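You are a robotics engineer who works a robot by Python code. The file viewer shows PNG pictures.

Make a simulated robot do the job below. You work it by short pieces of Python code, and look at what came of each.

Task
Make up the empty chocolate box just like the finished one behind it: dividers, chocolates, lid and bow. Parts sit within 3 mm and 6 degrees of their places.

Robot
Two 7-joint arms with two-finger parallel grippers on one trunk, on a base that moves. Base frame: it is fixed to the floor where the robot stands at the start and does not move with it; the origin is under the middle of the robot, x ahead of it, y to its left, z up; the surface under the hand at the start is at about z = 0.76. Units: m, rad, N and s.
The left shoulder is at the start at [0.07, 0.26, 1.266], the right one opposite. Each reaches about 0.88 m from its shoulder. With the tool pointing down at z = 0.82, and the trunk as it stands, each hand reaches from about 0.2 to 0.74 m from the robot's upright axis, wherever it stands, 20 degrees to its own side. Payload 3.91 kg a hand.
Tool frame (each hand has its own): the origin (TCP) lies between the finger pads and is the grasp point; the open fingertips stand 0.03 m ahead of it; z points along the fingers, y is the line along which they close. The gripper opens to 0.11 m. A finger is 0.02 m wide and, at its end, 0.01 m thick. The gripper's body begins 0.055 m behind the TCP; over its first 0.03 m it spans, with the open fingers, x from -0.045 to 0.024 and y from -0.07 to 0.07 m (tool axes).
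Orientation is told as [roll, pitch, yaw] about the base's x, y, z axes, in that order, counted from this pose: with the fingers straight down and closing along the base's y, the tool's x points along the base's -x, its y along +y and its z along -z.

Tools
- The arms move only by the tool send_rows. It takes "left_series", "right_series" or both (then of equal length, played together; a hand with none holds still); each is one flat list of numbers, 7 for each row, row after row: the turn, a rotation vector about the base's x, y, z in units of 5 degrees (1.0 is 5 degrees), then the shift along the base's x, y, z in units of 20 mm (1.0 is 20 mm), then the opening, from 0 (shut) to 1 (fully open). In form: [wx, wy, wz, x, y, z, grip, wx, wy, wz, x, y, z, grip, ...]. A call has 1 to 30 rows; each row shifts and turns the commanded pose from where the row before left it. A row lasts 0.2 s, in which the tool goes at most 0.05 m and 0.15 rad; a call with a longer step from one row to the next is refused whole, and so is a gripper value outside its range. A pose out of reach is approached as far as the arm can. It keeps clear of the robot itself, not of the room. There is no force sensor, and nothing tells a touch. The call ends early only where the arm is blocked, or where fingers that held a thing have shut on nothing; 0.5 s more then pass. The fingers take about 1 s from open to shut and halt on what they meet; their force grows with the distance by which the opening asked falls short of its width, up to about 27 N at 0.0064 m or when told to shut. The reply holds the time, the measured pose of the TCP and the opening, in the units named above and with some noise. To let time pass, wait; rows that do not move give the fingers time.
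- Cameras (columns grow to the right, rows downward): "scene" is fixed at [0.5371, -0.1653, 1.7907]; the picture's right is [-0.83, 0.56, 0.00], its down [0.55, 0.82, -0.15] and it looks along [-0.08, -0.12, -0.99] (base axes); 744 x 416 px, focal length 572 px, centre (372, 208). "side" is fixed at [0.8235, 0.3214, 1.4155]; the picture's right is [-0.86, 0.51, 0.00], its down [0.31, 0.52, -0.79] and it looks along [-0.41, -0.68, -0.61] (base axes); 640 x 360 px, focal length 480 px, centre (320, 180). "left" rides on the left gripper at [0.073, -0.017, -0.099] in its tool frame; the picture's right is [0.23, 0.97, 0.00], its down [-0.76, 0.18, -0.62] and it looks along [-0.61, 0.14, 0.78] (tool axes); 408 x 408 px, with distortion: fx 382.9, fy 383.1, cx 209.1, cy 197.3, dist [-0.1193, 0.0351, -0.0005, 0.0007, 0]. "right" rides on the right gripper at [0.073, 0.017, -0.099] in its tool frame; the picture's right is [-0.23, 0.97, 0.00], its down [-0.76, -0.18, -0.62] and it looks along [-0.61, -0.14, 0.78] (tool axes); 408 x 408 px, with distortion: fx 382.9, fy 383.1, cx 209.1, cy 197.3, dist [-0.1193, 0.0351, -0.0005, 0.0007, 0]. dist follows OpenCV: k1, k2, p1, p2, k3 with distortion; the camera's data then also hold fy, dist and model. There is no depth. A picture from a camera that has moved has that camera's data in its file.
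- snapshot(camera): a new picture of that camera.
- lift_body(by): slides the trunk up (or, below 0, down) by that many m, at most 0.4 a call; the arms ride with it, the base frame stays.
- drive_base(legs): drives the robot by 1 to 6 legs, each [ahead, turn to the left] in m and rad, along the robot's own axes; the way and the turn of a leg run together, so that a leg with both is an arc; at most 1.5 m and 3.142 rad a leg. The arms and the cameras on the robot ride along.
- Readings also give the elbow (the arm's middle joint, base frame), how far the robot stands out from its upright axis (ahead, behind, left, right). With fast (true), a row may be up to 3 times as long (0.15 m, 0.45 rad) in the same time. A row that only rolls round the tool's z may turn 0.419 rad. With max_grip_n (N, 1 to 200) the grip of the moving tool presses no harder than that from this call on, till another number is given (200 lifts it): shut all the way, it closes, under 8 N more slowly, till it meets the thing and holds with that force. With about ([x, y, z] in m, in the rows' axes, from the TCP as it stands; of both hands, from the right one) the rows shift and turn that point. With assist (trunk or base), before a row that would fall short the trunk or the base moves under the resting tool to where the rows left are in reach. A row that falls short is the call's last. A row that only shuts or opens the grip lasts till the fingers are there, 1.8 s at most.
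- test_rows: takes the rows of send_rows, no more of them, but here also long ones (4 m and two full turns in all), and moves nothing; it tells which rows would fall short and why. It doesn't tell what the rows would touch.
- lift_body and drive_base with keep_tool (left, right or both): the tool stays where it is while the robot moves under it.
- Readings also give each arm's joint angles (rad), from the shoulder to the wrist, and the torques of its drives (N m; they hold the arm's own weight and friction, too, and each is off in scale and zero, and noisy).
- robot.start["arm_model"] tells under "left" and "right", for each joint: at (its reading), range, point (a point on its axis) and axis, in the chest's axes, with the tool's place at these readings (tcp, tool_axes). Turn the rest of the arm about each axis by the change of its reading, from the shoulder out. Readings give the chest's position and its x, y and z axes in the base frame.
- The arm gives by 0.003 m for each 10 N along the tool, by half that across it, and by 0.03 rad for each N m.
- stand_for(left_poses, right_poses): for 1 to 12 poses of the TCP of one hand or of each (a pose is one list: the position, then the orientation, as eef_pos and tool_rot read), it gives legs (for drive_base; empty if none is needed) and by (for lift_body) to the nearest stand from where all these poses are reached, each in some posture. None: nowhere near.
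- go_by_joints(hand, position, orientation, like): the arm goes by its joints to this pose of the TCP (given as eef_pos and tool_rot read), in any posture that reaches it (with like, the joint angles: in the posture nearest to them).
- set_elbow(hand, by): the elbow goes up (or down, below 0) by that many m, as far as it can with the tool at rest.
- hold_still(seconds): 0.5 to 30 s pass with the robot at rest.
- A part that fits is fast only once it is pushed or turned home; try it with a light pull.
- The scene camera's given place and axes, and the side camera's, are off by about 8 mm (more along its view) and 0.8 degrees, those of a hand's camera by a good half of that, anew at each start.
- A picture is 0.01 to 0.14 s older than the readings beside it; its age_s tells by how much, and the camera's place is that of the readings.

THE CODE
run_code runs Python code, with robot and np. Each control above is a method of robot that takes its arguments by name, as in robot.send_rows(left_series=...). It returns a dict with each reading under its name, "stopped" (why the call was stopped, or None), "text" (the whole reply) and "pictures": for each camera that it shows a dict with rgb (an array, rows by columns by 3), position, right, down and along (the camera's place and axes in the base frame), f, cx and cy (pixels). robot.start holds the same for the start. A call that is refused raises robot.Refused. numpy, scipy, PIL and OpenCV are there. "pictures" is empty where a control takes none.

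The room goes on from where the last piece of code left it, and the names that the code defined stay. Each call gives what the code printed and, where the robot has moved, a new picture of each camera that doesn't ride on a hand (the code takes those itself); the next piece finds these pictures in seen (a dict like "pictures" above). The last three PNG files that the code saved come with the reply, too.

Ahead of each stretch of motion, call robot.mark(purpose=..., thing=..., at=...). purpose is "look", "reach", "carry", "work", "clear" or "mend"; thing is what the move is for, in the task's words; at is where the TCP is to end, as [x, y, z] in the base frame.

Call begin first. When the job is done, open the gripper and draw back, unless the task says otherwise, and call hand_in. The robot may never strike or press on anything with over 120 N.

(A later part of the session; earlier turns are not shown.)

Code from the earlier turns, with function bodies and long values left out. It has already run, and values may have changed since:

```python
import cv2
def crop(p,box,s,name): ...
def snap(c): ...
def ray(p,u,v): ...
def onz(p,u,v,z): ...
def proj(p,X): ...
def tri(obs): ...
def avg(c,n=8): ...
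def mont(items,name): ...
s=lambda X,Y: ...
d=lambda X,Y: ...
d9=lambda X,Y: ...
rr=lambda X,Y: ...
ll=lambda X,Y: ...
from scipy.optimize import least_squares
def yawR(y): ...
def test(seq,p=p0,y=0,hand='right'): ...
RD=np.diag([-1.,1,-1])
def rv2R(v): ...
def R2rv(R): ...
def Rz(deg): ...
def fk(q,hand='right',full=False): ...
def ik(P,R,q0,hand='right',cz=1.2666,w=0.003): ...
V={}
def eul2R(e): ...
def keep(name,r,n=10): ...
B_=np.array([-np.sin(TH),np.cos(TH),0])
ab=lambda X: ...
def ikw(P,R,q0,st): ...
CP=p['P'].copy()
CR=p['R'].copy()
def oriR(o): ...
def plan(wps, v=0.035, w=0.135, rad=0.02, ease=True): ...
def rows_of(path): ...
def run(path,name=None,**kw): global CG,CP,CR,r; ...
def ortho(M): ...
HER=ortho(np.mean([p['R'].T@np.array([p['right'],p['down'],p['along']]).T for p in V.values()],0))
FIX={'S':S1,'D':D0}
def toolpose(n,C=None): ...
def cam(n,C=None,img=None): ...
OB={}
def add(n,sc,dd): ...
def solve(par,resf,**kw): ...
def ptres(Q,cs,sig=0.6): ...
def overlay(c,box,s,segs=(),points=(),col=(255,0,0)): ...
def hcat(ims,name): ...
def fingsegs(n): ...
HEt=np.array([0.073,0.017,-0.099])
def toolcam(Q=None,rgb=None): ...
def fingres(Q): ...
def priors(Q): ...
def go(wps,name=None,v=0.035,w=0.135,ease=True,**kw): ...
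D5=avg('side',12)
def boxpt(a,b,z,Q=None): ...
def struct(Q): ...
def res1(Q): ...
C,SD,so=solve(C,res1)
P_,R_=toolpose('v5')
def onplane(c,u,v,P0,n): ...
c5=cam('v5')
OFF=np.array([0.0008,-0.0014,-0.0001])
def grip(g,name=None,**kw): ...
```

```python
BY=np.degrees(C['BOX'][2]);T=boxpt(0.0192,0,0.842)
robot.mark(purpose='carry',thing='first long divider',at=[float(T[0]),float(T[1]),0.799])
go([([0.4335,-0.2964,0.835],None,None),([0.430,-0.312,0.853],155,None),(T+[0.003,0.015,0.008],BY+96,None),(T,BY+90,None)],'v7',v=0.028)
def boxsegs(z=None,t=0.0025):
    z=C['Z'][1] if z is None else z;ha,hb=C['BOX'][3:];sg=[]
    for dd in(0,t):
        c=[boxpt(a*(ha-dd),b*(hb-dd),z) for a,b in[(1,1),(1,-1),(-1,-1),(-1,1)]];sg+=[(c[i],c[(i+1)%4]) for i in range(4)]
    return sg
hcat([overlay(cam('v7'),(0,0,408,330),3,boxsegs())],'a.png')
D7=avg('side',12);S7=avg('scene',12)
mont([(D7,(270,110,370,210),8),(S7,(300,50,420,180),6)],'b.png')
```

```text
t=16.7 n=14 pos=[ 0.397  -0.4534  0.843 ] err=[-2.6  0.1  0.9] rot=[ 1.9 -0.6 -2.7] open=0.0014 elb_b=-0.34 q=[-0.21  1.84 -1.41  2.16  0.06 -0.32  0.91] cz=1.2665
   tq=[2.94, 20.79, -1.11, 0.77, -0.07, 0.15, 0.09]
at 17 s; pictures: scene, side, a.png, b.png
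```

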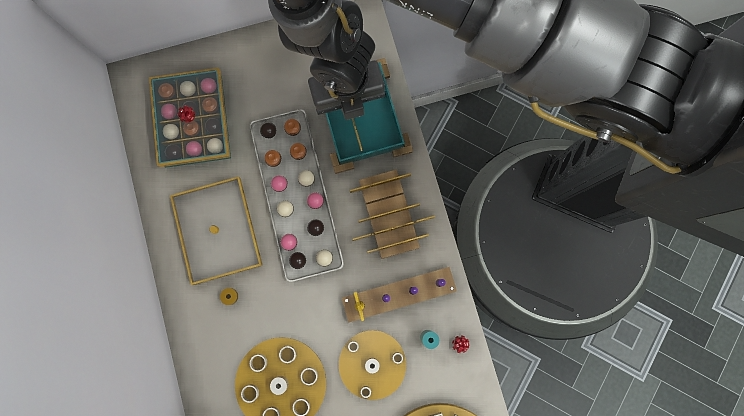

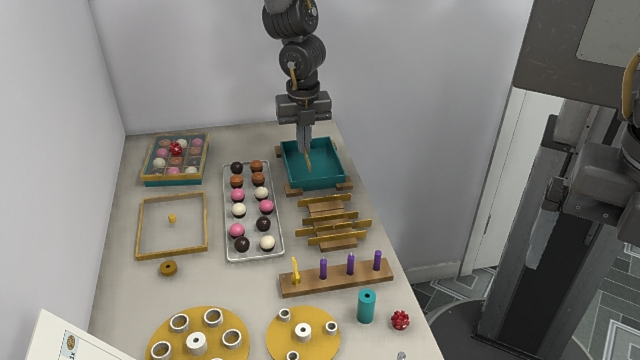

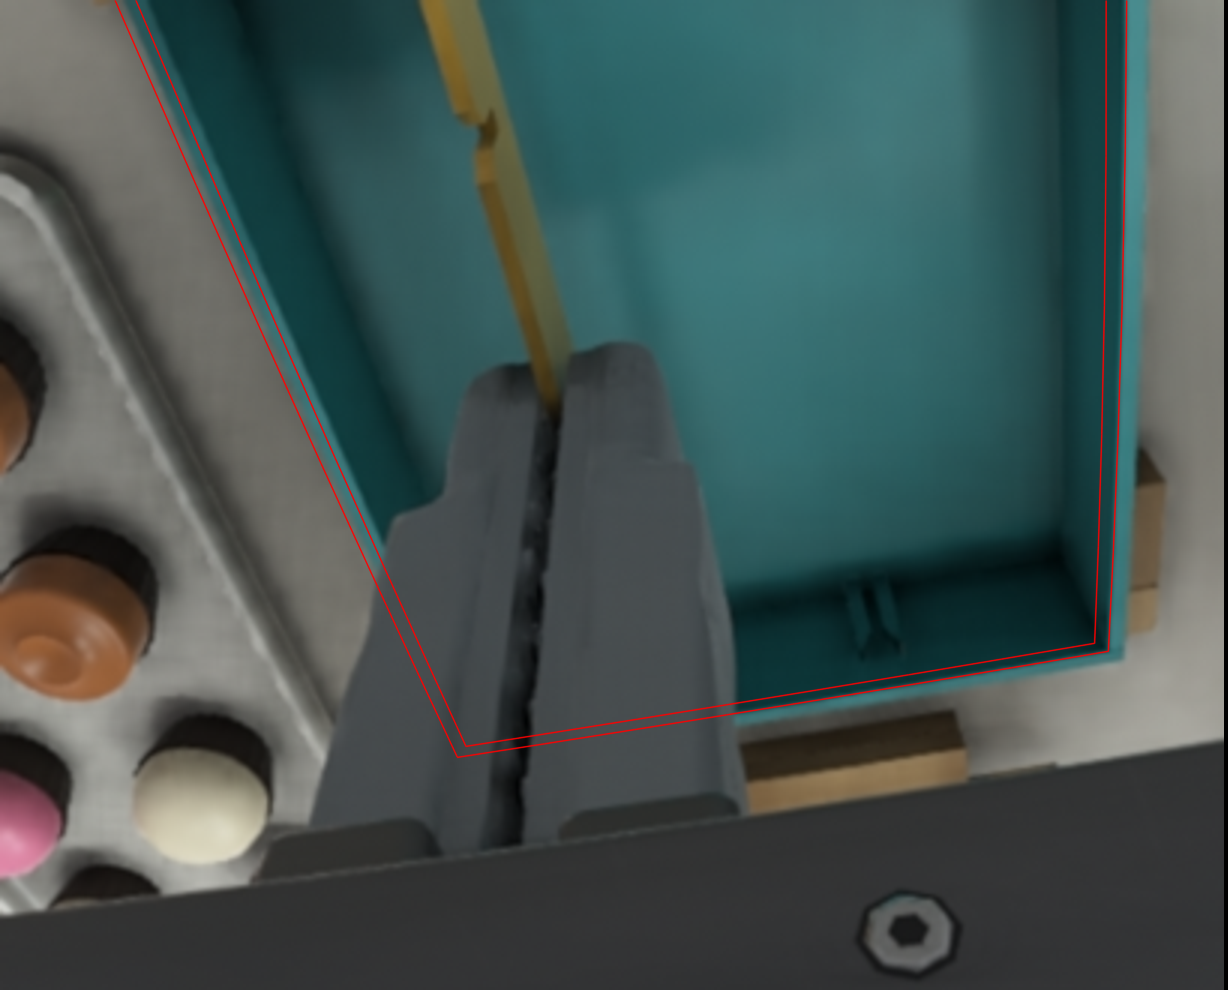

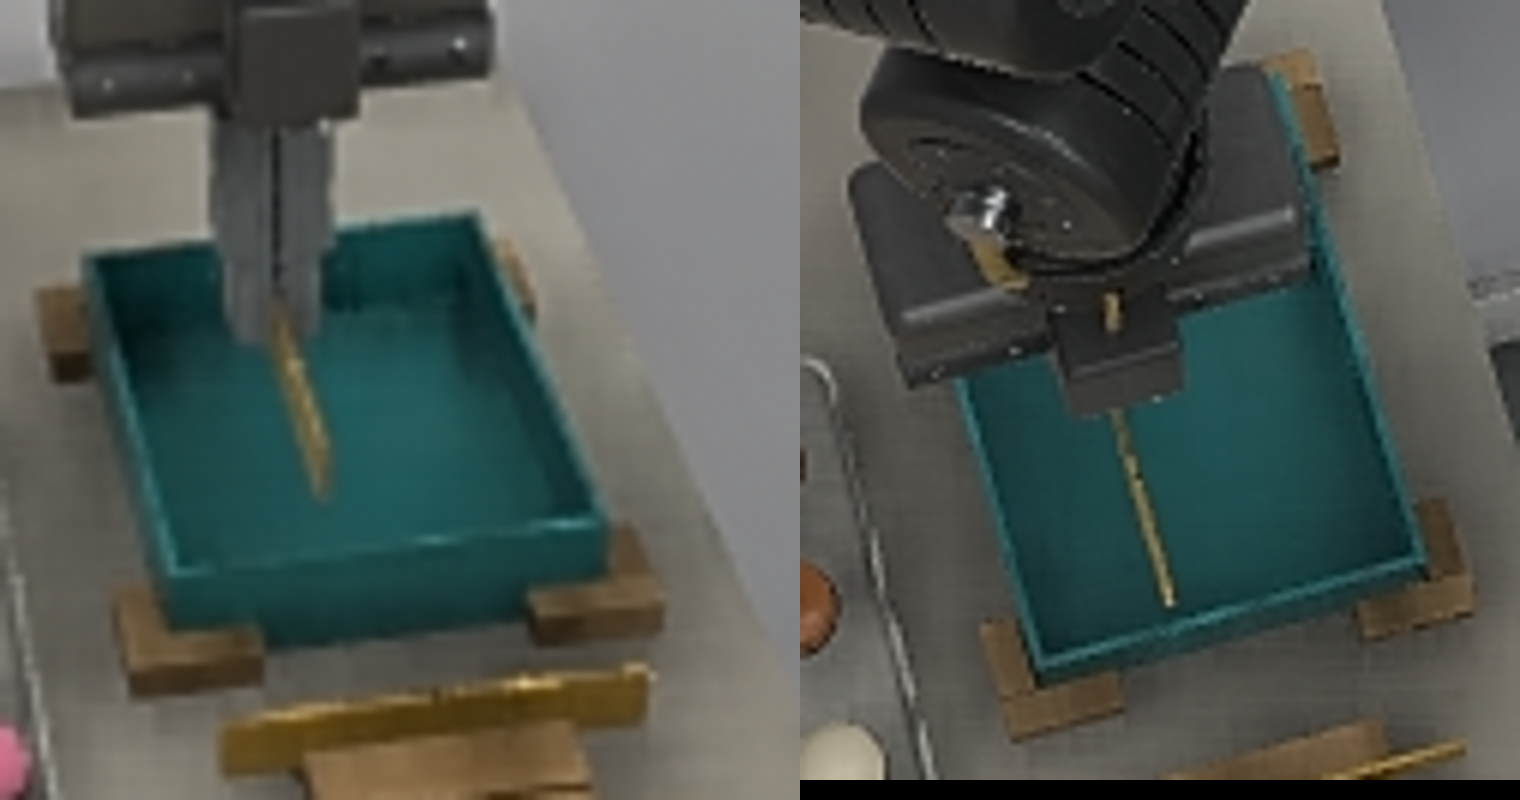

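```python
from scipy.ndimage import map_coordinates,gaussian_filter1d
def priors(Q):
    o=[]
    for k in Q:
        if k in FIX:o.append(Q[k]/np.r_[[0.008]*3,[0.012]*3])
        elif k=='H':o.append(Q[k]/np.r_[[0.004]*3,[0.007]*3])
        elif k=='O':o.append(Q[k]/np.r_[[0.0015]*3,[0.002]*3])
        elif k in V: o+=vprior(k,Q)
    return o
def vprior(k,Q):
    p=V[k]
    if 'e2' not in p:
        R2=ortho(np.array([p['right'],p['down'],p['along']]).T)@HER.T; p['e2']=np.r_[p['position']-R2@HEt-p['P'],R2rv(R2@p['R'].T)]
        if 'CP' in p: p['e3']=np.r_[p['CP']-p['P'],R2rv(p['CR']@p['R'].T)]
    sg=np.r_[0.001,0.001,0.0007,[0.0012]*3]
    o=[Q[k]/sg,(Q[k]-p['e2'])/sg]
    if 'e3' in p and not p.get('touch'): o.append((Q[k]-p['e3']-Q['O'])/np.r_[[0.0005]*3,0.002,0.002,0.004])
    return o
def fmask(o,m=3):
    M=np.zeros((408,408),np.uint8);tc=toolcam()
    for sy in(-1,1):
        for t,z0,z1 in[(0.0115,0.031,0.0),(0.0155,0.005,-0.05)]:
            X=np.array([[x,sy*(o/2+y),z] for x in(-.0105,.0105) for y in(0,t) for z in np.linspace(z0,z1,8)])
            cc=(X-tc['position'])@np.array([tc['right'],tc['down'],tc['along']]).T;X=X[np.hypot(cc[:,0],cc[:,1])/cc[:,2]<1.3]
            if len(X)>2:cv2.fillConvexPoly(M,cv2.convexHull(proj(tc,X).astype(np.int32)),1)
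    cv2.fillConvexPoly(M,np.array([[0,305],[408,247],[408,408],[0,408]]),1)
    return cv2.dilate(M,np.ones((2*m+1,2*m+1),np.uint8))
def norm_pts(c,uv):
    if 'dist' in c:
        K=np.array([[c['f'],0,c['cx']],[0,c['fy'],c['cy']],[0,0,1.]]);xy=cv2.undistortPointsIter(uv.reshape(-1,1,2).astype(float),K,np.array(c['dist'],float),None,None,(3,50,1e-9))[:,0]
    else: xy=(uv-[c['cx'],c['cy']])/c['f']
    return np.c_[xy,np.ones(len(xy))]
def search(c,uv,tg,w=2.0,mask=None,thr=3.0,pol=0,img=None):
    im=c['rgb'].astype(float) if img is None else img
    if im.ndim==2: im=im[...,None]
    H,W=im.shape[:2];ok=(uv[:,0]>4)&(uv[:,0]<W-4)&(uv[:,1]>4)&(uv[:,1]<H-4);uv=uv[ok];tg=tg[ok]
    if mask is not None and len(uv): ok=mask[uv[:,1].astype(int),uv[:,0].astype(int)]==0;uv=uv[ok];tg=tg[ok]
    if not len(uv):return np.zeros((0,2))
    tg=tg/np.linalg.norm(tg,axis=1)[:,None];nm=np.c_[-tg[:,1],tg[:,0]];ss=np.arange(-w-2,w+2.01,0.25)
    G=uv[:,None,None]+ss[None,:,None,None]*nm[:,None,None]+np.arange(-2,2.1)[None,None,:,None]*tg[:,None,None]-0.5
    pr=np.stack([map_coordinates(im[...,k],[G[...,1],G[...,0]],order=1,mode='nearest').mean(2) for k in range(im.shape[2])],-1)
    g=gaussian_filter1d(pr,2,axis=1,order=1)*4; gm=np.sqrt((g**2).mean(2)) if pol==0 else pol*g.mean(2)
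    out=[]
    for i in range(len(uv)):
        x=gm[i];js=[j for j in range(8,len(ss)-8) if x[j]>=x[j-1] and x[j]>x[j+1] and x[j]>thr]
        if not js:continue
        j=max(js,key=lambda j:x[j]);dl=0.5*(x[j-1]-x[j+1])/(x[j-1]-2*x[j]+x[j+1]);out.append(uv[i]+nm[i]*(ss[j]+dl*0.25))
    return np.array(out).reshape(-1,2)
def findedge(c,A,B,w=2.0,mask=None,trim=0.04,**kw):
    f=np.linspace(trim,1-trim,40)[:,None];X=A+f*(B-A);cc=(X-c['position'])@np.array([c['right'],c['down'],c['along']]).T
    X=X[(cc[:,2]>0.02)&(np.hypot(cc[:,0],cc[:,1])<0.9*cc[:,2])]
    if not len(X):return np.zeros((0,2))
    uv=proj(c,X);return search(c,uv,proj(c,X+(B-A)*1e-3)-uv,w,mask,**kw)
def lineres(c,A,B,xn):
    n=np.cross(A-c['position'],B-c['position']);n=np.array([c['right'],c['down'],c['along']])@n
    return xn@n/np.hypot(n[0],n[1])*c['f']
CORN=[(1,1),(1,-1),(-1,-1),(-1,1)]
def rimseg(Q,i,inner):
    ha,hb=Q['BOX'][3:];dd=Q['T'][0]*inner
    return [boxpt(a*(ha-dd),b*(hb-dd),Q['Z'][1],Q) for a,b in(CORN[i],CORN[(i+1)%4])]
C['T']=np.array([0.0025])
def rimobs(n,w=2.0):
    c=cam(n);m=fmask(V[n]['open']) if n in V else None;o=[]
    for i in range(4):
        for inner in(0,1):
            uv=findedge(c,*rimseg(C,i,inner),w,m)
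            if len(uv)>=5:o.append((n,i,inner,norm_pts(c,uv)))
    return o
add('v7',3,{'box near-left':(1124,659)})
add('v6',3,{'d1 near':(864,746),'d5 near':(161,852),'d3 far':(148,42),'d4 s1b':(8,313),'d4 s2a':(138,530),'d4 s2b':(166,575),'rack nl':(33,726),'rack nr':(956,564),'rack fr':(913,44)})
C['v6']=np.zeros(6);C['v7']=np.zeros(6)
C,SD,so=solve(C,res1)
def res2(Q):
    cs={n:cam(n,Q) for n in Q if n in FIX or n in V}
    return np.concatenate(priors(Q)+ptres(Q,cs,0.7)+struct(Q)+fingres(Q)+[lineres(cs[n],*rimseg(Q,i,inn),xn)/1.0 for n,i,inn,xn in EO])
for it in range(2):
    EO=sum([rimobs(n,1.5 if n in('v0','v4') else 2) for n in['v0','v4','v5','v7']],[])
    C,SD,so=solve(C,res2,n=12)
for n,i,inn,xn in EO:
    e=lineres(cam(n),*rimseg(C,i,inn),xn);print(n,i,inn,len(e),round(np.median(e),2),round(e.std(),2))
for k in ['H','O','Z','BOX','T']:print(k,np.round(C[k]*1000,1),np.round(SD[k]*1000,1))
for k in ['v4','v5','v6','v7']:print(k,np.round((C[k]-V[k]['e3'])*1000,1))
hcat([overlay(cam('v7'),(240,150,400,260),8,boxsegs(t=C['T'][0]))],'a.png')
```

```text
code15:34: RuntimeWarning: invalid value encountered in sqrt
  cov=np.linalg.pinv(so.jac.T@so.jac); return un(so.x),un(np.sqrt(np.diag(cov))),so
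v0 0 0 40 0.2 0.1
v0 3 0 8 -0.41 0.05
v4 0 0 31 -0.15 0.08
v4 2 0 12 -0.3 0.74
v5 3 0 29 -0.06 0.21
v7 0 0 22 -0.15 0.2
v7 2 0 28 0.02 0.15
v7 3 0 22 -0.15 0.23
H [-3.4  5.6  4.4  4.  -2.2 -5.5] [0.3 0.3 0.5 1.6 1.7 1.7]
O [ 0.2 -1.   0.2 -0.5  0.2  0.4] [0.5 0.4 0.4 1.  1.  1.5]
Z [784.  791.3 772.1 775.4 795.3] [0.9 0.7 1.  1.4 1.5]
BOX [ 382.4 -448.2 -324.6   59.7   78.1] [0.4 0.5 2.1 0.2 0.3]
T [2.2474e+08] [nan]
v4 [ 0.4 -0.9  0.4 -1.6  0.2 -0.2]
v5 [ 0.4 -1.4 -0.1 -0.8  0.4  5. ]
v6 [ 0.5 -0.9  0.2 -1.7  0.7  1.9]
v7 [-0.9 -0.9  0.2  1.7 -0.4 -3.3]
at 17 s; pictures: a.png
```

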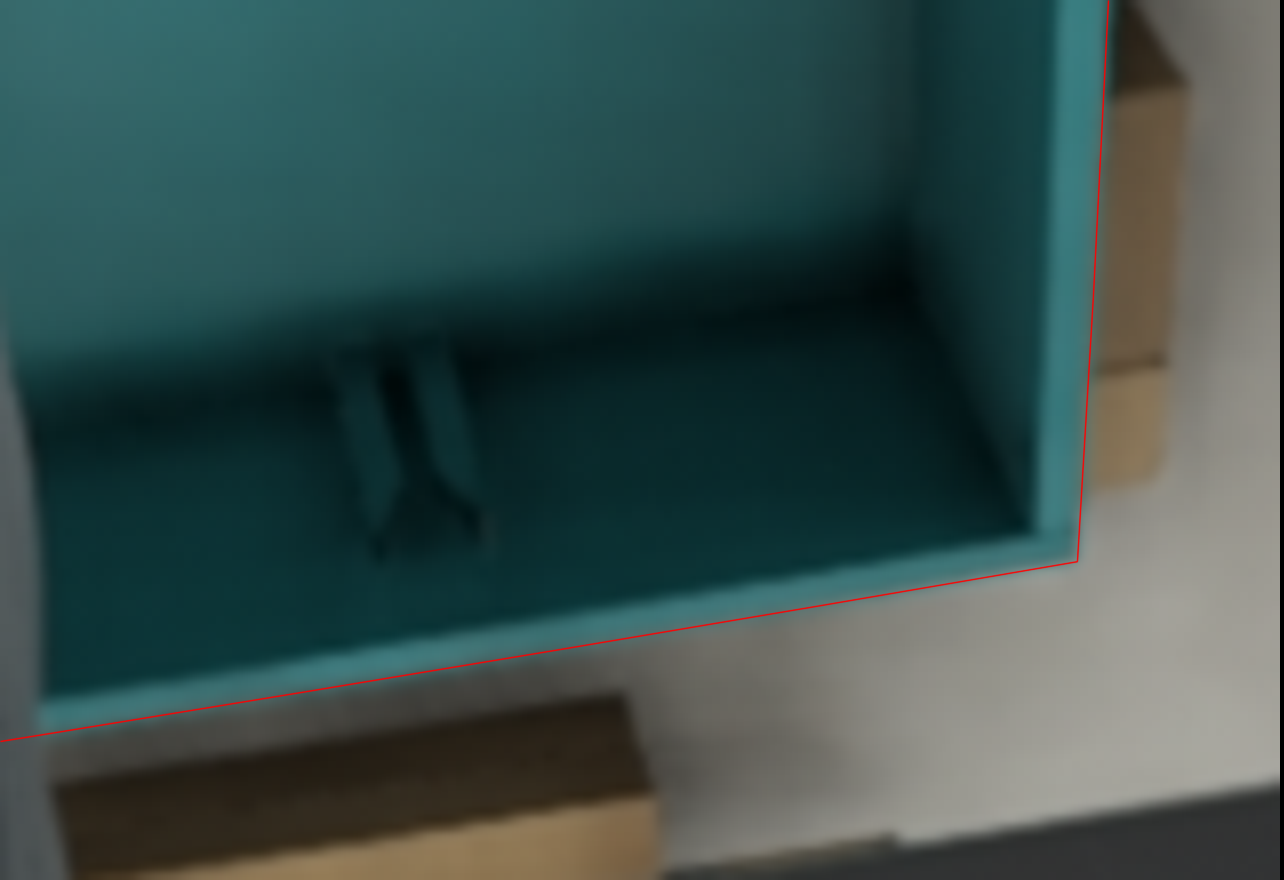

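```python
C['T']=np.array([0.003])
for it in range(2):
    EO=sum([rimobs(n,1.5 if n in('v0','v4') else 2) for n in['v0','v4','v5','v7']],[])
    C,SD,so=solve(C,res2,n=15)
for n,i,inn,xn in EO:
    e=lineres(cam(n),*rimseg(C,i,inn),xn);print(n,i,inn,len(e),round(np.median(e),2),round(e.std(),2),end=' | ')
print()
for k in ['H','O','Z','BOX','T']:print(k,np.round(C[k]*1000,2),np.round(SD[k]*1000,1))
for k in ['v4','v5','v6','v7']:print(k,np.round((C[k]-V[k]['e3'])*1000,1))
def tobox(X):
    x,y,t=C['BOX'][:3];dd=np.array(X)[:2]-[x,y];return np.round(np.array([dd@[np.cos(t),np.sin(t)],dd@[-np.sin(t),np.cos(t)],X[2]])*1000,1)
def boxaxes(): t=C['BOX'][2];return np.array([np.cos(t),np.sin(t),0]),np.array([-np.sin(t),np.cos(t),0])
Ab,Bb=boxaxes();c7=cam('v7');hb=C['BOX'][4]-C['T'][0]
for nm,(X,Y),off in[('slot top',(422,475),0.003),('slot bot',(395,360),0.003),('tipL',(372,535),0.003),('tipR',(482,515),0.003),('slotL',(402,478),0.003),('slotR',(440,470),0.003),('floor',(700,318),0),('floorcorner',(895,290),0)]:
    print(nm,tobox(onplane(c7,240+X/8,150+Y/8,boxpt(0,hb-off,0),Bb)))
P_,R_=toolpose('v7');print('tip',tobox(P_+R_[:,2]*0.03),'yaw-rel',R2rv(R_@(Rz(np.degrees(C['BOX'][2])+90)@RD).T))
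def longdiv(x0,ztop,pitch=0.039,tilt=0,th=0.0024,H=0.018,L=0.1505):
    pr=[(-L/2,0)]
    for k in(-1,0,1): pr+=[(k*pitch-0.0036,0),(k*pitch-0.0016,0.003),(k*pitch-0.0016,H/2),(k*pitch+0.0016,H/2),(k*pitch+0.0016,0.003),(k*pitch+0.0036,0)]
    pr+=[(L/2,0),(L/2,H),(-L/2,H)];sg=[]
    for y in(th/2,-th/2):
        q=[np.array([x0+x,y,ztop+z+tilt*x]) for x,z in pr]
        sg+=[(q[i],q[(i+1)%len(q)]) for i in range(len(q)) if y>0 or (pr[i][1]<0.004 and pr[(i+1)%len(q)][1]<0.004)]
    return sg
hcat([overlay(toolcam(rgb=V[n]['rgb']),(130,0,200,145),8,longdiv(-0.0005,0.0205)) for n in('v6','v7')],'a.png')
```

```text
v0 0 0 40 0.21 0.09 | v0 3 0 8 -0.4 0.05 | v0 3 1 8 -0.07 0.04 | v4 0 0 31 -0.14 0.07 | v4 0 1 32 -0.07 0.09 | v4 2 0 12 0.07 0.28 | v4 2 1 32 -0.12 0.15 | v4 3 1 13 0.11 0.06 | v5 3 0 29 -0.14 0.2 | v5 3 1 13 0.21 0.1 | v7 0 0 22 -0.08 0.16 | v7 0 1 22 -0.01 0.06 | v7 2 0 28 0.04 0.15 | v7 2 1 28 0.01 0.1 | v7 3 0 22 -0.23 0.25 | v7 3 1 22 0.06 0.06 | 
H [-3.57  5.72  4.39  4.43 -1.11 -5.19] [0.3 0.3 0.5 1.5 1.6 1.7]
O [ 0.16 -1.02  0.18 -0.53  0.14  0.37] [0.5 0.4 0.4 1.  1.  1.5]
Z [783.78 791.07 772.01 774.96 794.99] [0.8 0.7 1.  1.4 1.5]
BOX [ 382.24 -448.29 -325.13   59.81   78.13] [0.4 0.5 2.  0.1 0.3]
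T [2.88] [0.1]
v4 [ 0.2 -0.9  0.3 -1.5  0.  -0.2]
v5 [ 0.4 -1.4 -0.  -0.8  0.4  4.9]
v6 [ 0.6 -0.9  0.1 -1.7  0.7  1.9]
v7 [-1.2 -1.   0.4  1.7 -0.4 -3.1]
slot top [-19.1  72.3 778.3]
slot bot [-19.2  72.3 765.7]
tipL [-14.8  72.3 783.4]
tipR [-22.3  72.3 783.3]
slotL [-17.7  72.3 778.3]
slotR [-20.3  72.3 778.1]
floor [-41.5  75.3 763.4]
floorcorner [-55.4  75.3 764.1]
tip [ 17.4  -0.7 812.5] yaw-rel [ 0.0017 -0.0004 -0.0041]
at 17 s; pictures: a.png
```

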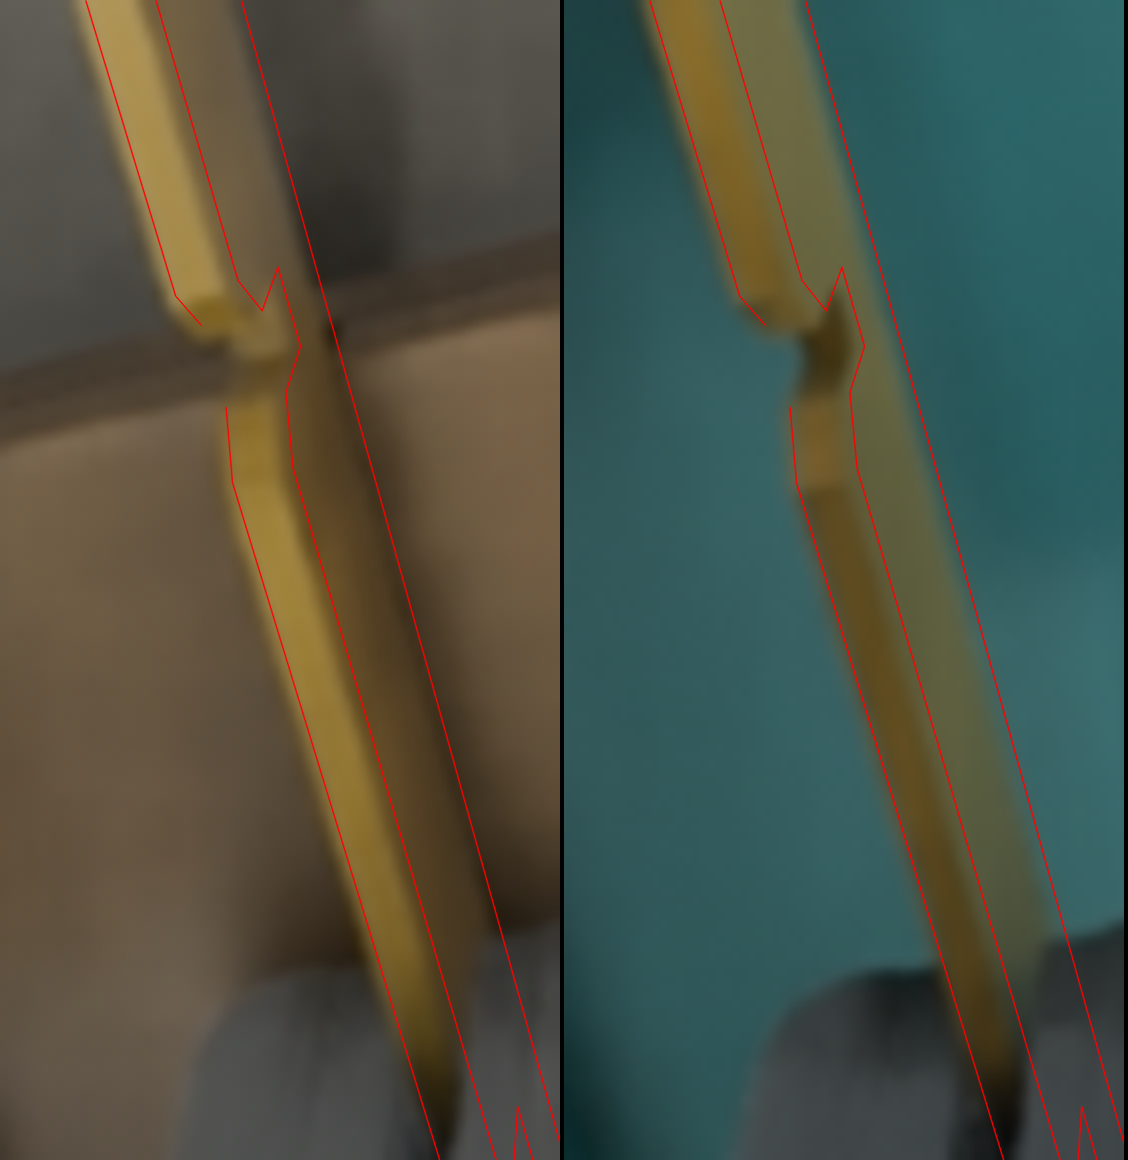

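```python
_struct=struct
def struct(Q): return _struct(Q)+[np.array([(Q['BOX'][4]-Q['BOX'][3]-0.0191)/0.00015,(Q['T'][0]-0.003)/0.001])]
C,SD,so=solve(C,res2,n=15)
for k in ['H','O','Z','BOX','T']:print(k,np.round(C[k]*1000,2))
def loc(n,quiet=False,ws=(4,2,2)):
    Q=dict(C);Q[n]=np.zeros(6);vprior(n,Q);C[n]=V[n]['e3']+C['O']
    for w in ws:
        eo=rimobs(n,w)
        def f(x):
            Q[n]=x;c=cam(n,Q);return np.concatenate(vprior(n,Q)+[lineres(c,*rimseg(C,i,inn),xn)/0.8 for _,i,inn,xn in eo])
        so=least_squares(f,C[n],x_scale=0.001,loss='cauchy',f_scale=1.5);C[n]=so.x
    P_,R_=toolpose(n);c=cam(n)
    yw=np.degrees(np.arctan2(-R_[1,0],-R_[0,0])-C['BOX'][2])
    if not quiet:print(n,'tip in box',tobox(P_+R_[:,2]*0.03),'yaw rel %.2f'%yw,'true-cmd',np.round((C[n]-V[n]['e3'])*1000,1),[(i,inn,len(xn),round(float(np.median(lineres(c,*rimseg(C,i,inn),xn))),1)) for _,i,inn,xn in eo])
    return P_,R_
loc('v7')
BY=np.degrees(C['BOX'][2])
c6=cam('v6');print('d5 bottom',onplane(c6,180/3,742/3,C['Xd5 near']-B_*0.001,B_),'top',onplane(c6,100/3,752/3,C['Xd5 near']-B_*0.001,B_))
OFF=np.array([-0.0009,-0.0010,0.0003])
go([(boxpt(0.0191,0,0.834),BY+90.1,None),(boxpt(0.0191,0,0.824),None,None)],'v8',v=0.008)
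loc('v8')
hcat([overlay(cam('v8'),(0,0,408,330),2.5,boxsegs(t=C['T'][0])),overlay(toolcam(rgb=V['v8']['rgb']),(130,0,200,145),5,longdiv(0,0.020,0.0382,th=0.002))],'a.png')
```

```text
H [-3.59  5.75  4.42  4.7  -1.06 -5.17]
O [ 0.15 -1.    0.11 -0.53  0.13  0.37]
Z [783.76 791.04 771.97 774.86 794.95]
BOX [ 382.1  -448.87 -325.04   59.76   78.74]
T [2.87]
v7 tip in box [ 17.4  -0.  812.4] yaw rel 89.77 true-cmd [-1.1 -1.   0.3  1.8 -0.4 -3. ] [(0, 0, 22, -0.1), (0, 1, 21, 0.0), (2, 0, 28, 0.0), (2, 1, 28, 0.0), (3, 0, 22, -0.2), (3, 1, 22, 0.1)]
d5 bottom [ 0.4136 -0.2017  0.7654] top [ 0.4283 -0.2066  0.7822]
t=17.8 n=4 pos=[ 0.4007 -0.4543  0.8239] err=[-0.4 -0.3  0.2] rot=[ 2.8 -1.  -4.5] open=0.0014 elb_b=-0.34 q=[-0.21  1.79 -1.39  2.11  0.03 -0.32  0.91] cz=1.2665
   tq=[2.15, 19.92, -0.84, 0.55, -0.04, 0.06, 0.06]
v8 tip in box [ 20.    0.5 794. ] yaw rel 89.81 true-cmd [ 0.1 -0.9  0.3  1.8 -0.6 -5. ] [(0, 0, 22, -0.0), (0, 1, 21, -0.0), (2, 0, 16, 0.0), (2, 1, 29, 0.0), (3, 0, 15, -0.0), (3, 1, 23, 0.1)]
at 18 s; pictures: scene, side, a.png
```

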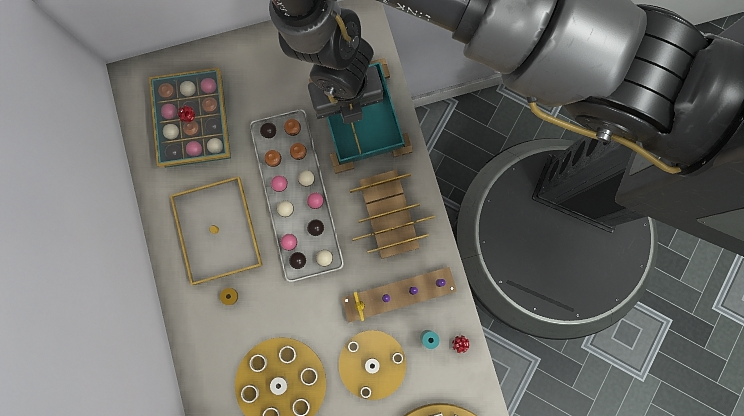

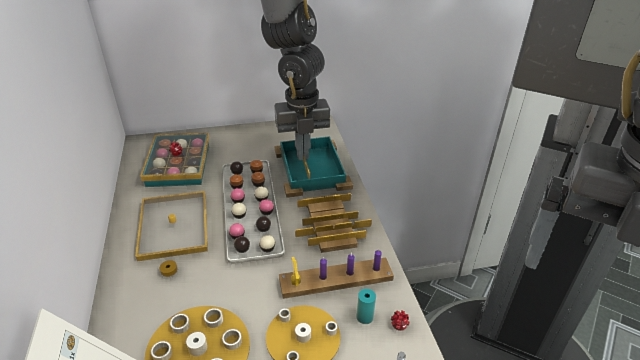

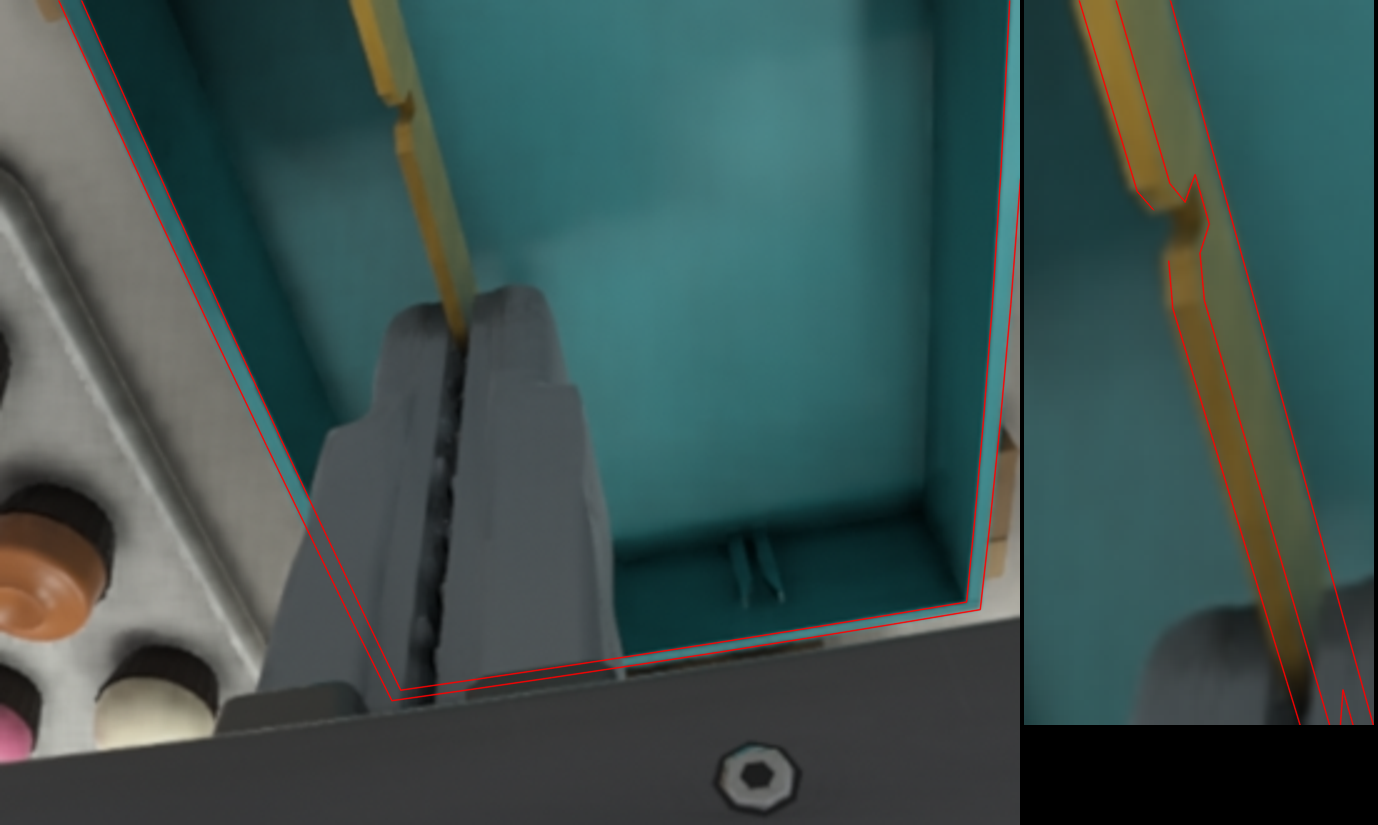

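```python
OFF=np.array([0.0,-0.0009,0.0003])
go([(boxpt(0.0191,0,0.820),BY+90.15,None),(boxpt(0.0191,0,0.7995),None,None)],'v9',v=0.007)
V['v9']['touch']=True;loc('v9')
hcat([overlay(cam('v9'),(0,0,408,330),2.5,boxsegs(t=C['T'][0])),overlay(toolcam(rgb=V['v9']['rgb']),(130,0,200,145),5,longdiv(0,0.020,0.0382,th=0.002))],'a.png')
```

```text
t=19.1 n=5 pos=[ 0.4005 -0.4542  0.8001] err=[ 0.3 -0.1  0.9] rot=[2.2 0.3 2.6] open=0.0014 elb_b=-0.35 q=[-0.21  1.73 -1.38  2.06  0.02 -0.33  0.9 ] cz=1.2666
   tq=[2.11, 19.2, -0.65, 0.37, 0.16, 0.08, 0.03]
v9 tip in box [ 19.3   0.2 769.7] yaw rel 90.26 true-cmd [ 0.3 -0.8  0.5  1.7 -0.2  1.9] [(0, 0, 20, 0.1), (0, 1, 20, -0.1)]
at 19 s; pictures: scene, side, a.png
```

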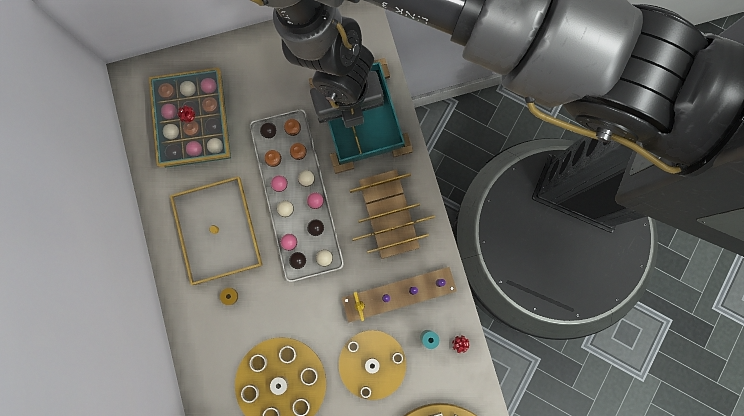

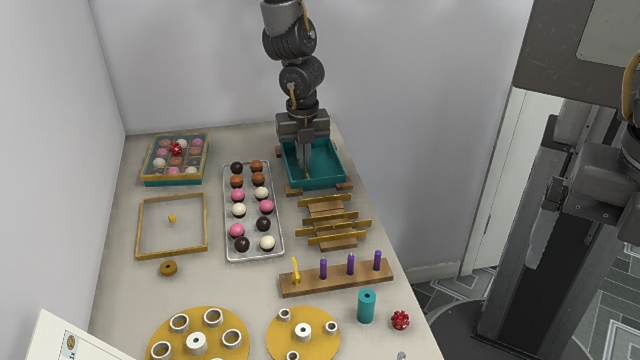

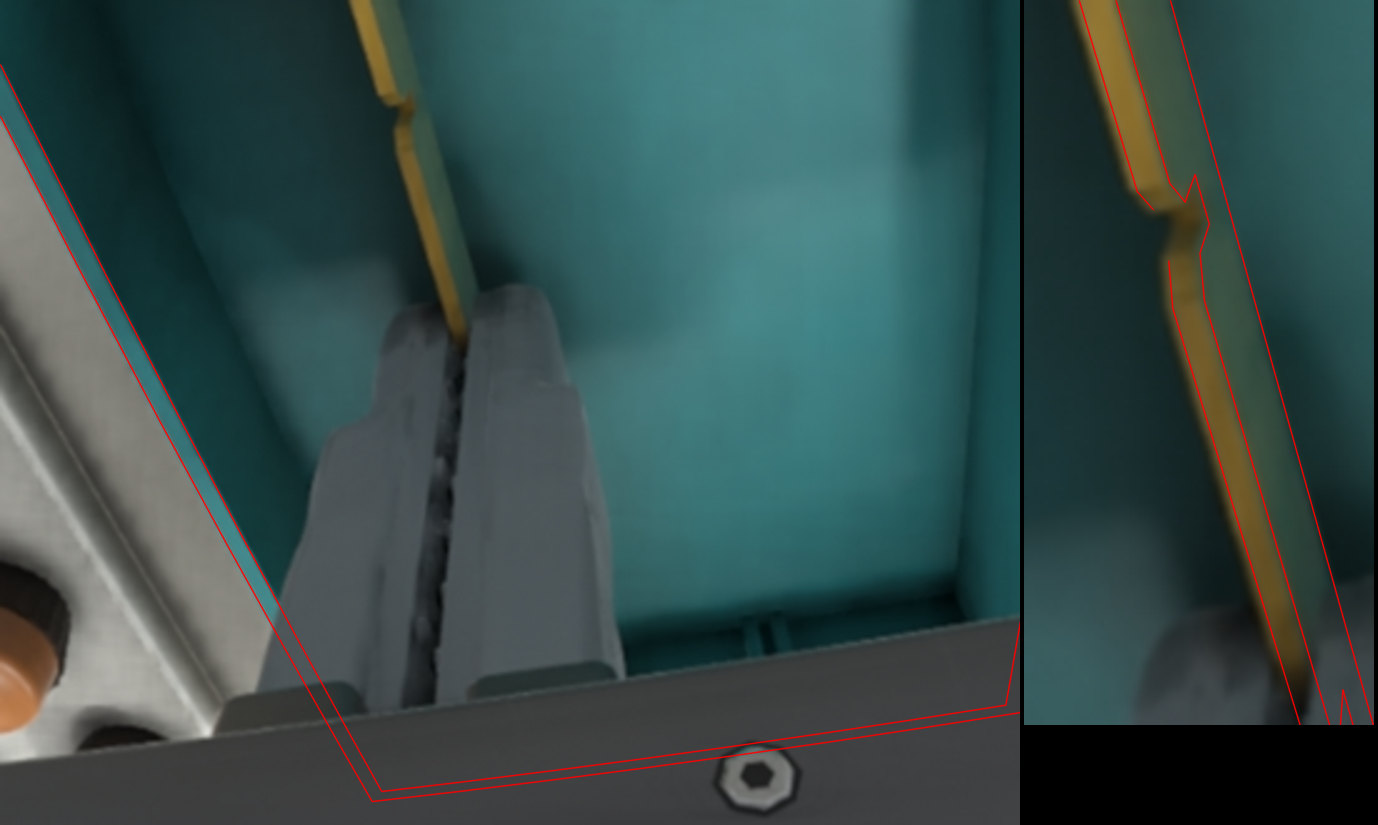

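```python
Ab,Bb=boxaxes();c9=cam('v9');hb=C['BOX'][4]-C['T'][0];ha=C['BOX'][3]-C['T'][0]
print(tobox(onplane(c9,958/2.5,594/2.5,boxpt(0,hb,0),Bb)),tobox(onplane(c9,958/2.5,594/2.5,boxpt(-ha,0,0),Ab)),tobox(onplane(c9,700/2.5,624/2.5,boxpt(0,hb,0),Bb)),tobox(onplane(c9,985/2.5,130/2.5,boxpt(-ha,0,0),Ab)))
def bright(c,g=0.55): c=dict(c);c['rgb']=(255*(c['rgb']/255.)**g).astype(np.uint8);return c
sg=[(boxpt(-ha,hb,z),boxpt(-ha+0.008,hb,z)) for z in(0.758,0.762,0.766)]+[(boxpt(-0.01,hb,z),boxpt(-0.005,hb,z)) for z in(0.758,0.762,0.766)]
hcat([overlay(bright(c9),(245,200,408,280),8,sg)],'a.png')
print(tri([(cam('v2'),377/3,381/3),(cam('v0'),70+372/8,135+420/8),(cam('D'),125+510/8,120+218/8),(cam('S'),*s(275,190)[1:])]))
```

```text
[-57.6  75.9 763.6] [-56.9  73.9 765.3] [ -6.9  75.9 760.7] [-56.9 -15.7 762. ]
(array([ 0.6058, -0.6402,  0.7847]), [0.001205972311581709, 0.0006685993829246882, 0.0006458363562240433, 0.0015098121925912276])
at 19 s; pictures: a.png
```

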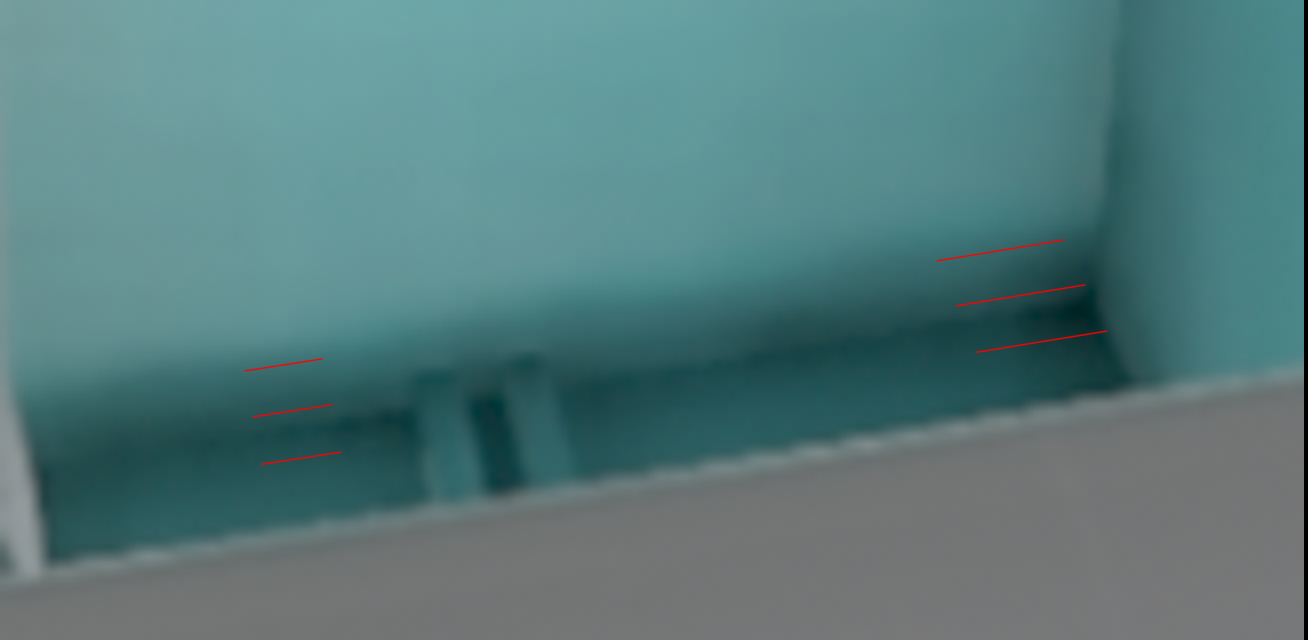

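```python
fl=lambda X:[float(x) for x in X]
robot.mark(purpose='clear',thing='first long divider',at=fl(boxpt(0.019,0.0,0.835)))
grip(0.015)
go([(boxpt(0.0191,0,0.825),None,None),(boxpt(0.012,0.02,0.85),BY+112,None)],'v10',v=0.028)
loc('v10')
def tf(segs,P_,R_): return [(P_+R_@a,P_+R_@b) for a,b in segs]
hcat([overlay(bright(cam('v10'),0.75),(0,0,408,330),3,tf(longdiv(0,0,0.0382,th=0.002,H=0.017),boxpt(0.0191,0,0.780),Rz(BY+90)@RD))],'a.png')
for k in sorted(C):
    if k.startswith('Xd') and k[2] in '12345':print(k,C[k],tobox(C[k]))
print(tobox(toolpose('v6')[0]))
```

```text
t=19.9 n=1 pos=[ 0.4005 -0.4534  0.7991] err=[ 0.3  0.7 -0.1] rot=[2.2 0.3 2.6] open=0.0153 elb_b=-0.35 q=[-0.21  1.72 -1.38  2.06  0.02 -0.34  0.9 ] cz=1.2665
   tq=[0.85, 20.71, -0.94, 0.96, 0.15, 0.09, 0.0]
t=21.3 n=5 pos=[ 0.3983 -0.4329  0.8496] err=[-1.6 -0.1 -0.1] rot=[-0.9 -2.1  2.3] open=0.0153 elb_b=-0.33 q=[-0.21  1.85 -1.35  2.22  0.   -0.38  0.55] cz=1.2665
   tq=[2.0, 18.7, -0.95, 0.84, -0.02, 0.09, 0.06]
v10 tip in box [ 11.8  19.8 819.7] yaw rel 111.91 true-cmd [-0.3 -1.  -0.  -1.5 -1.  -1.6] [(0, 0, 24, 0.0), (0, 1, 25, -0.1), (2, 0, 30, 0.0), (2, 1, 30, -0.0), (3, 0, 10, 0.0), (3, 1, 9, -0.0)]
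Xd1 far [ 0.479  -0.3427  0.7837] [ 57.9 131.6 783.7]
Xd1 near [ 0.3716 -0.3051  0.7838] [-55.8 132.9 783.8]
Xd2 far [ 0.505  -0.3217  0.7838] [ 75.9 159.7 783.8]
Xd2 near [ 0.3632 -0.2719  0.7838] [-74.5 161.7 783.8]
Xd2 s1a [ 0.4726 -0.3095  0.7838] [ 41.2 160.9 783.8]
Xd2 s1b [ 0.4677 -0.3084  0.7838] [ 36.3 160.5 783.8]
Xd2 s2a [ 0.4365 -0.2972  0.7838] [  3.1 161.1 783.8]
Xd2 s2b [ 0.4298 -0.2952  0.7838] [ -3.9 160.9 783.8]
Xd3 far [ 0.4951 -0.2879  0.7838] [ 55.7 188.6 783.8]
Xd3 near [ 0.3896 -0.252   0.7838] [-55.7 189.  783.8]
Xd4 far [ 0.5221 -0.2682  0.7838] [ 75.  215.9 783.8]
Xd4 near [ 0.3801 -0.2192  0.7838] [-75.2 217.  783.8]
Xd4 s1a [ 0.4903 -0.2561  0.7838] [ 41.  217.3 783.8]
Xd4 s1b [ 0.4837 -0.2539  0.7838] [ 34.  217.2 783.8]
Xd4 s2a [ 0.4544 -0.2442  0.7838] [  3.2 217.1 783.8]
Xd4 s2b [ 0.4474 -0.242   0.7838] [ -4.2 216.9 783.8]
Xd5 far [ 0.5129 -0.2357  0.7838] [ 55.9 243.8 783.8]
Xd5 near [ 0.4077 -0.1986  0.7838] [-55.7 245.3 783.8]
[ -0.4 161.3 803.8]
at 21 s; pictures: scene, side, a.png
```

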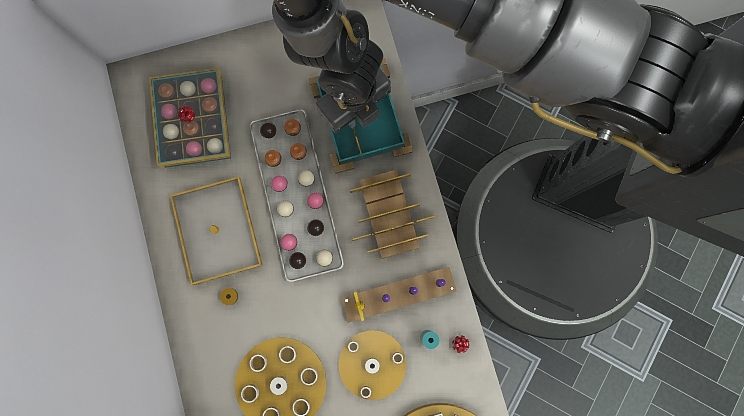

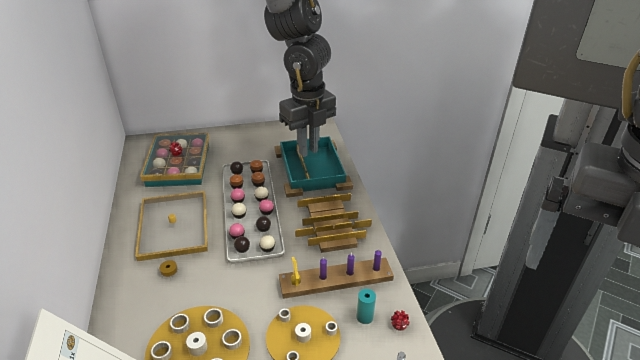

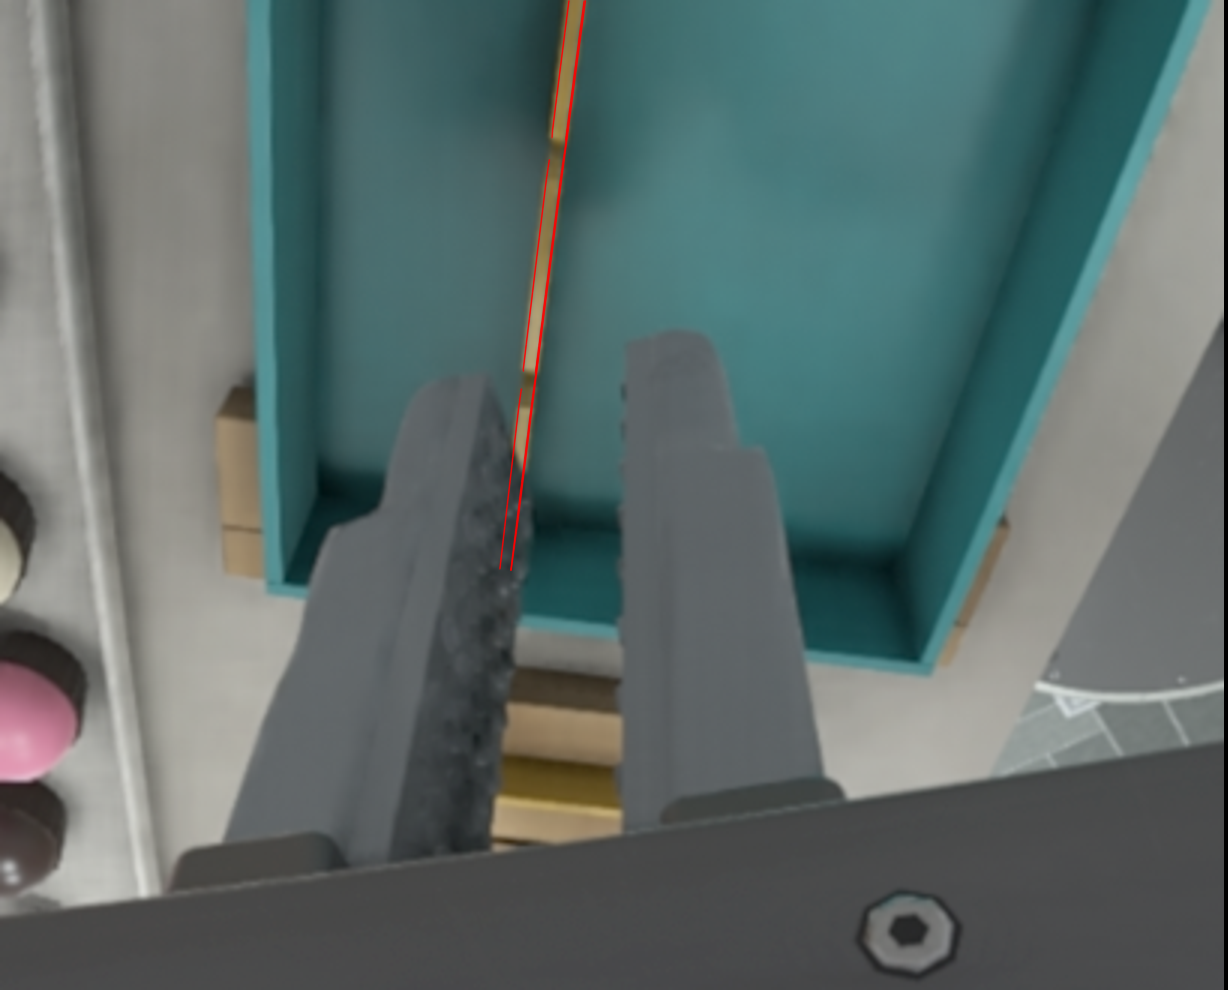

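```python
OFF=np.array([0.0004,-0.0010,0.0001])
G=boxpt(-0.0003,0.2171,0.8038)
robot.mark(purpose='reach',thing='second long divider',at=fl(G))
go([(boxpt(0,0.195,0.845),158,None),(G+[0,0,0.022],161.0,None),(G,None,None)],'v11',v=0.03)
hcat([overlay(toolcam(rgb=V['v11']['rgb']),(0,0,408,300),3,longdiv(0,0.020,0.0382,th=0.002))],'a.png')
```

```text
t=24.2 n=12 pos=[ 0.4508 -0.2416  0.8036] err=[ 0.1  0.4 -0.1] rot=[-2.8  1.   2. ] open=0.0153 elb_b=-0.30 q=[ 0.22  1.25 -0.88  2.26 -1.26 -0.66  0.08] cz=1.2669
   tq=[8.95, 15.87, 3.09, 2.69, 0.04, 0.04, 0.04]
at 24 s; pictures: scene, side, a.png
```

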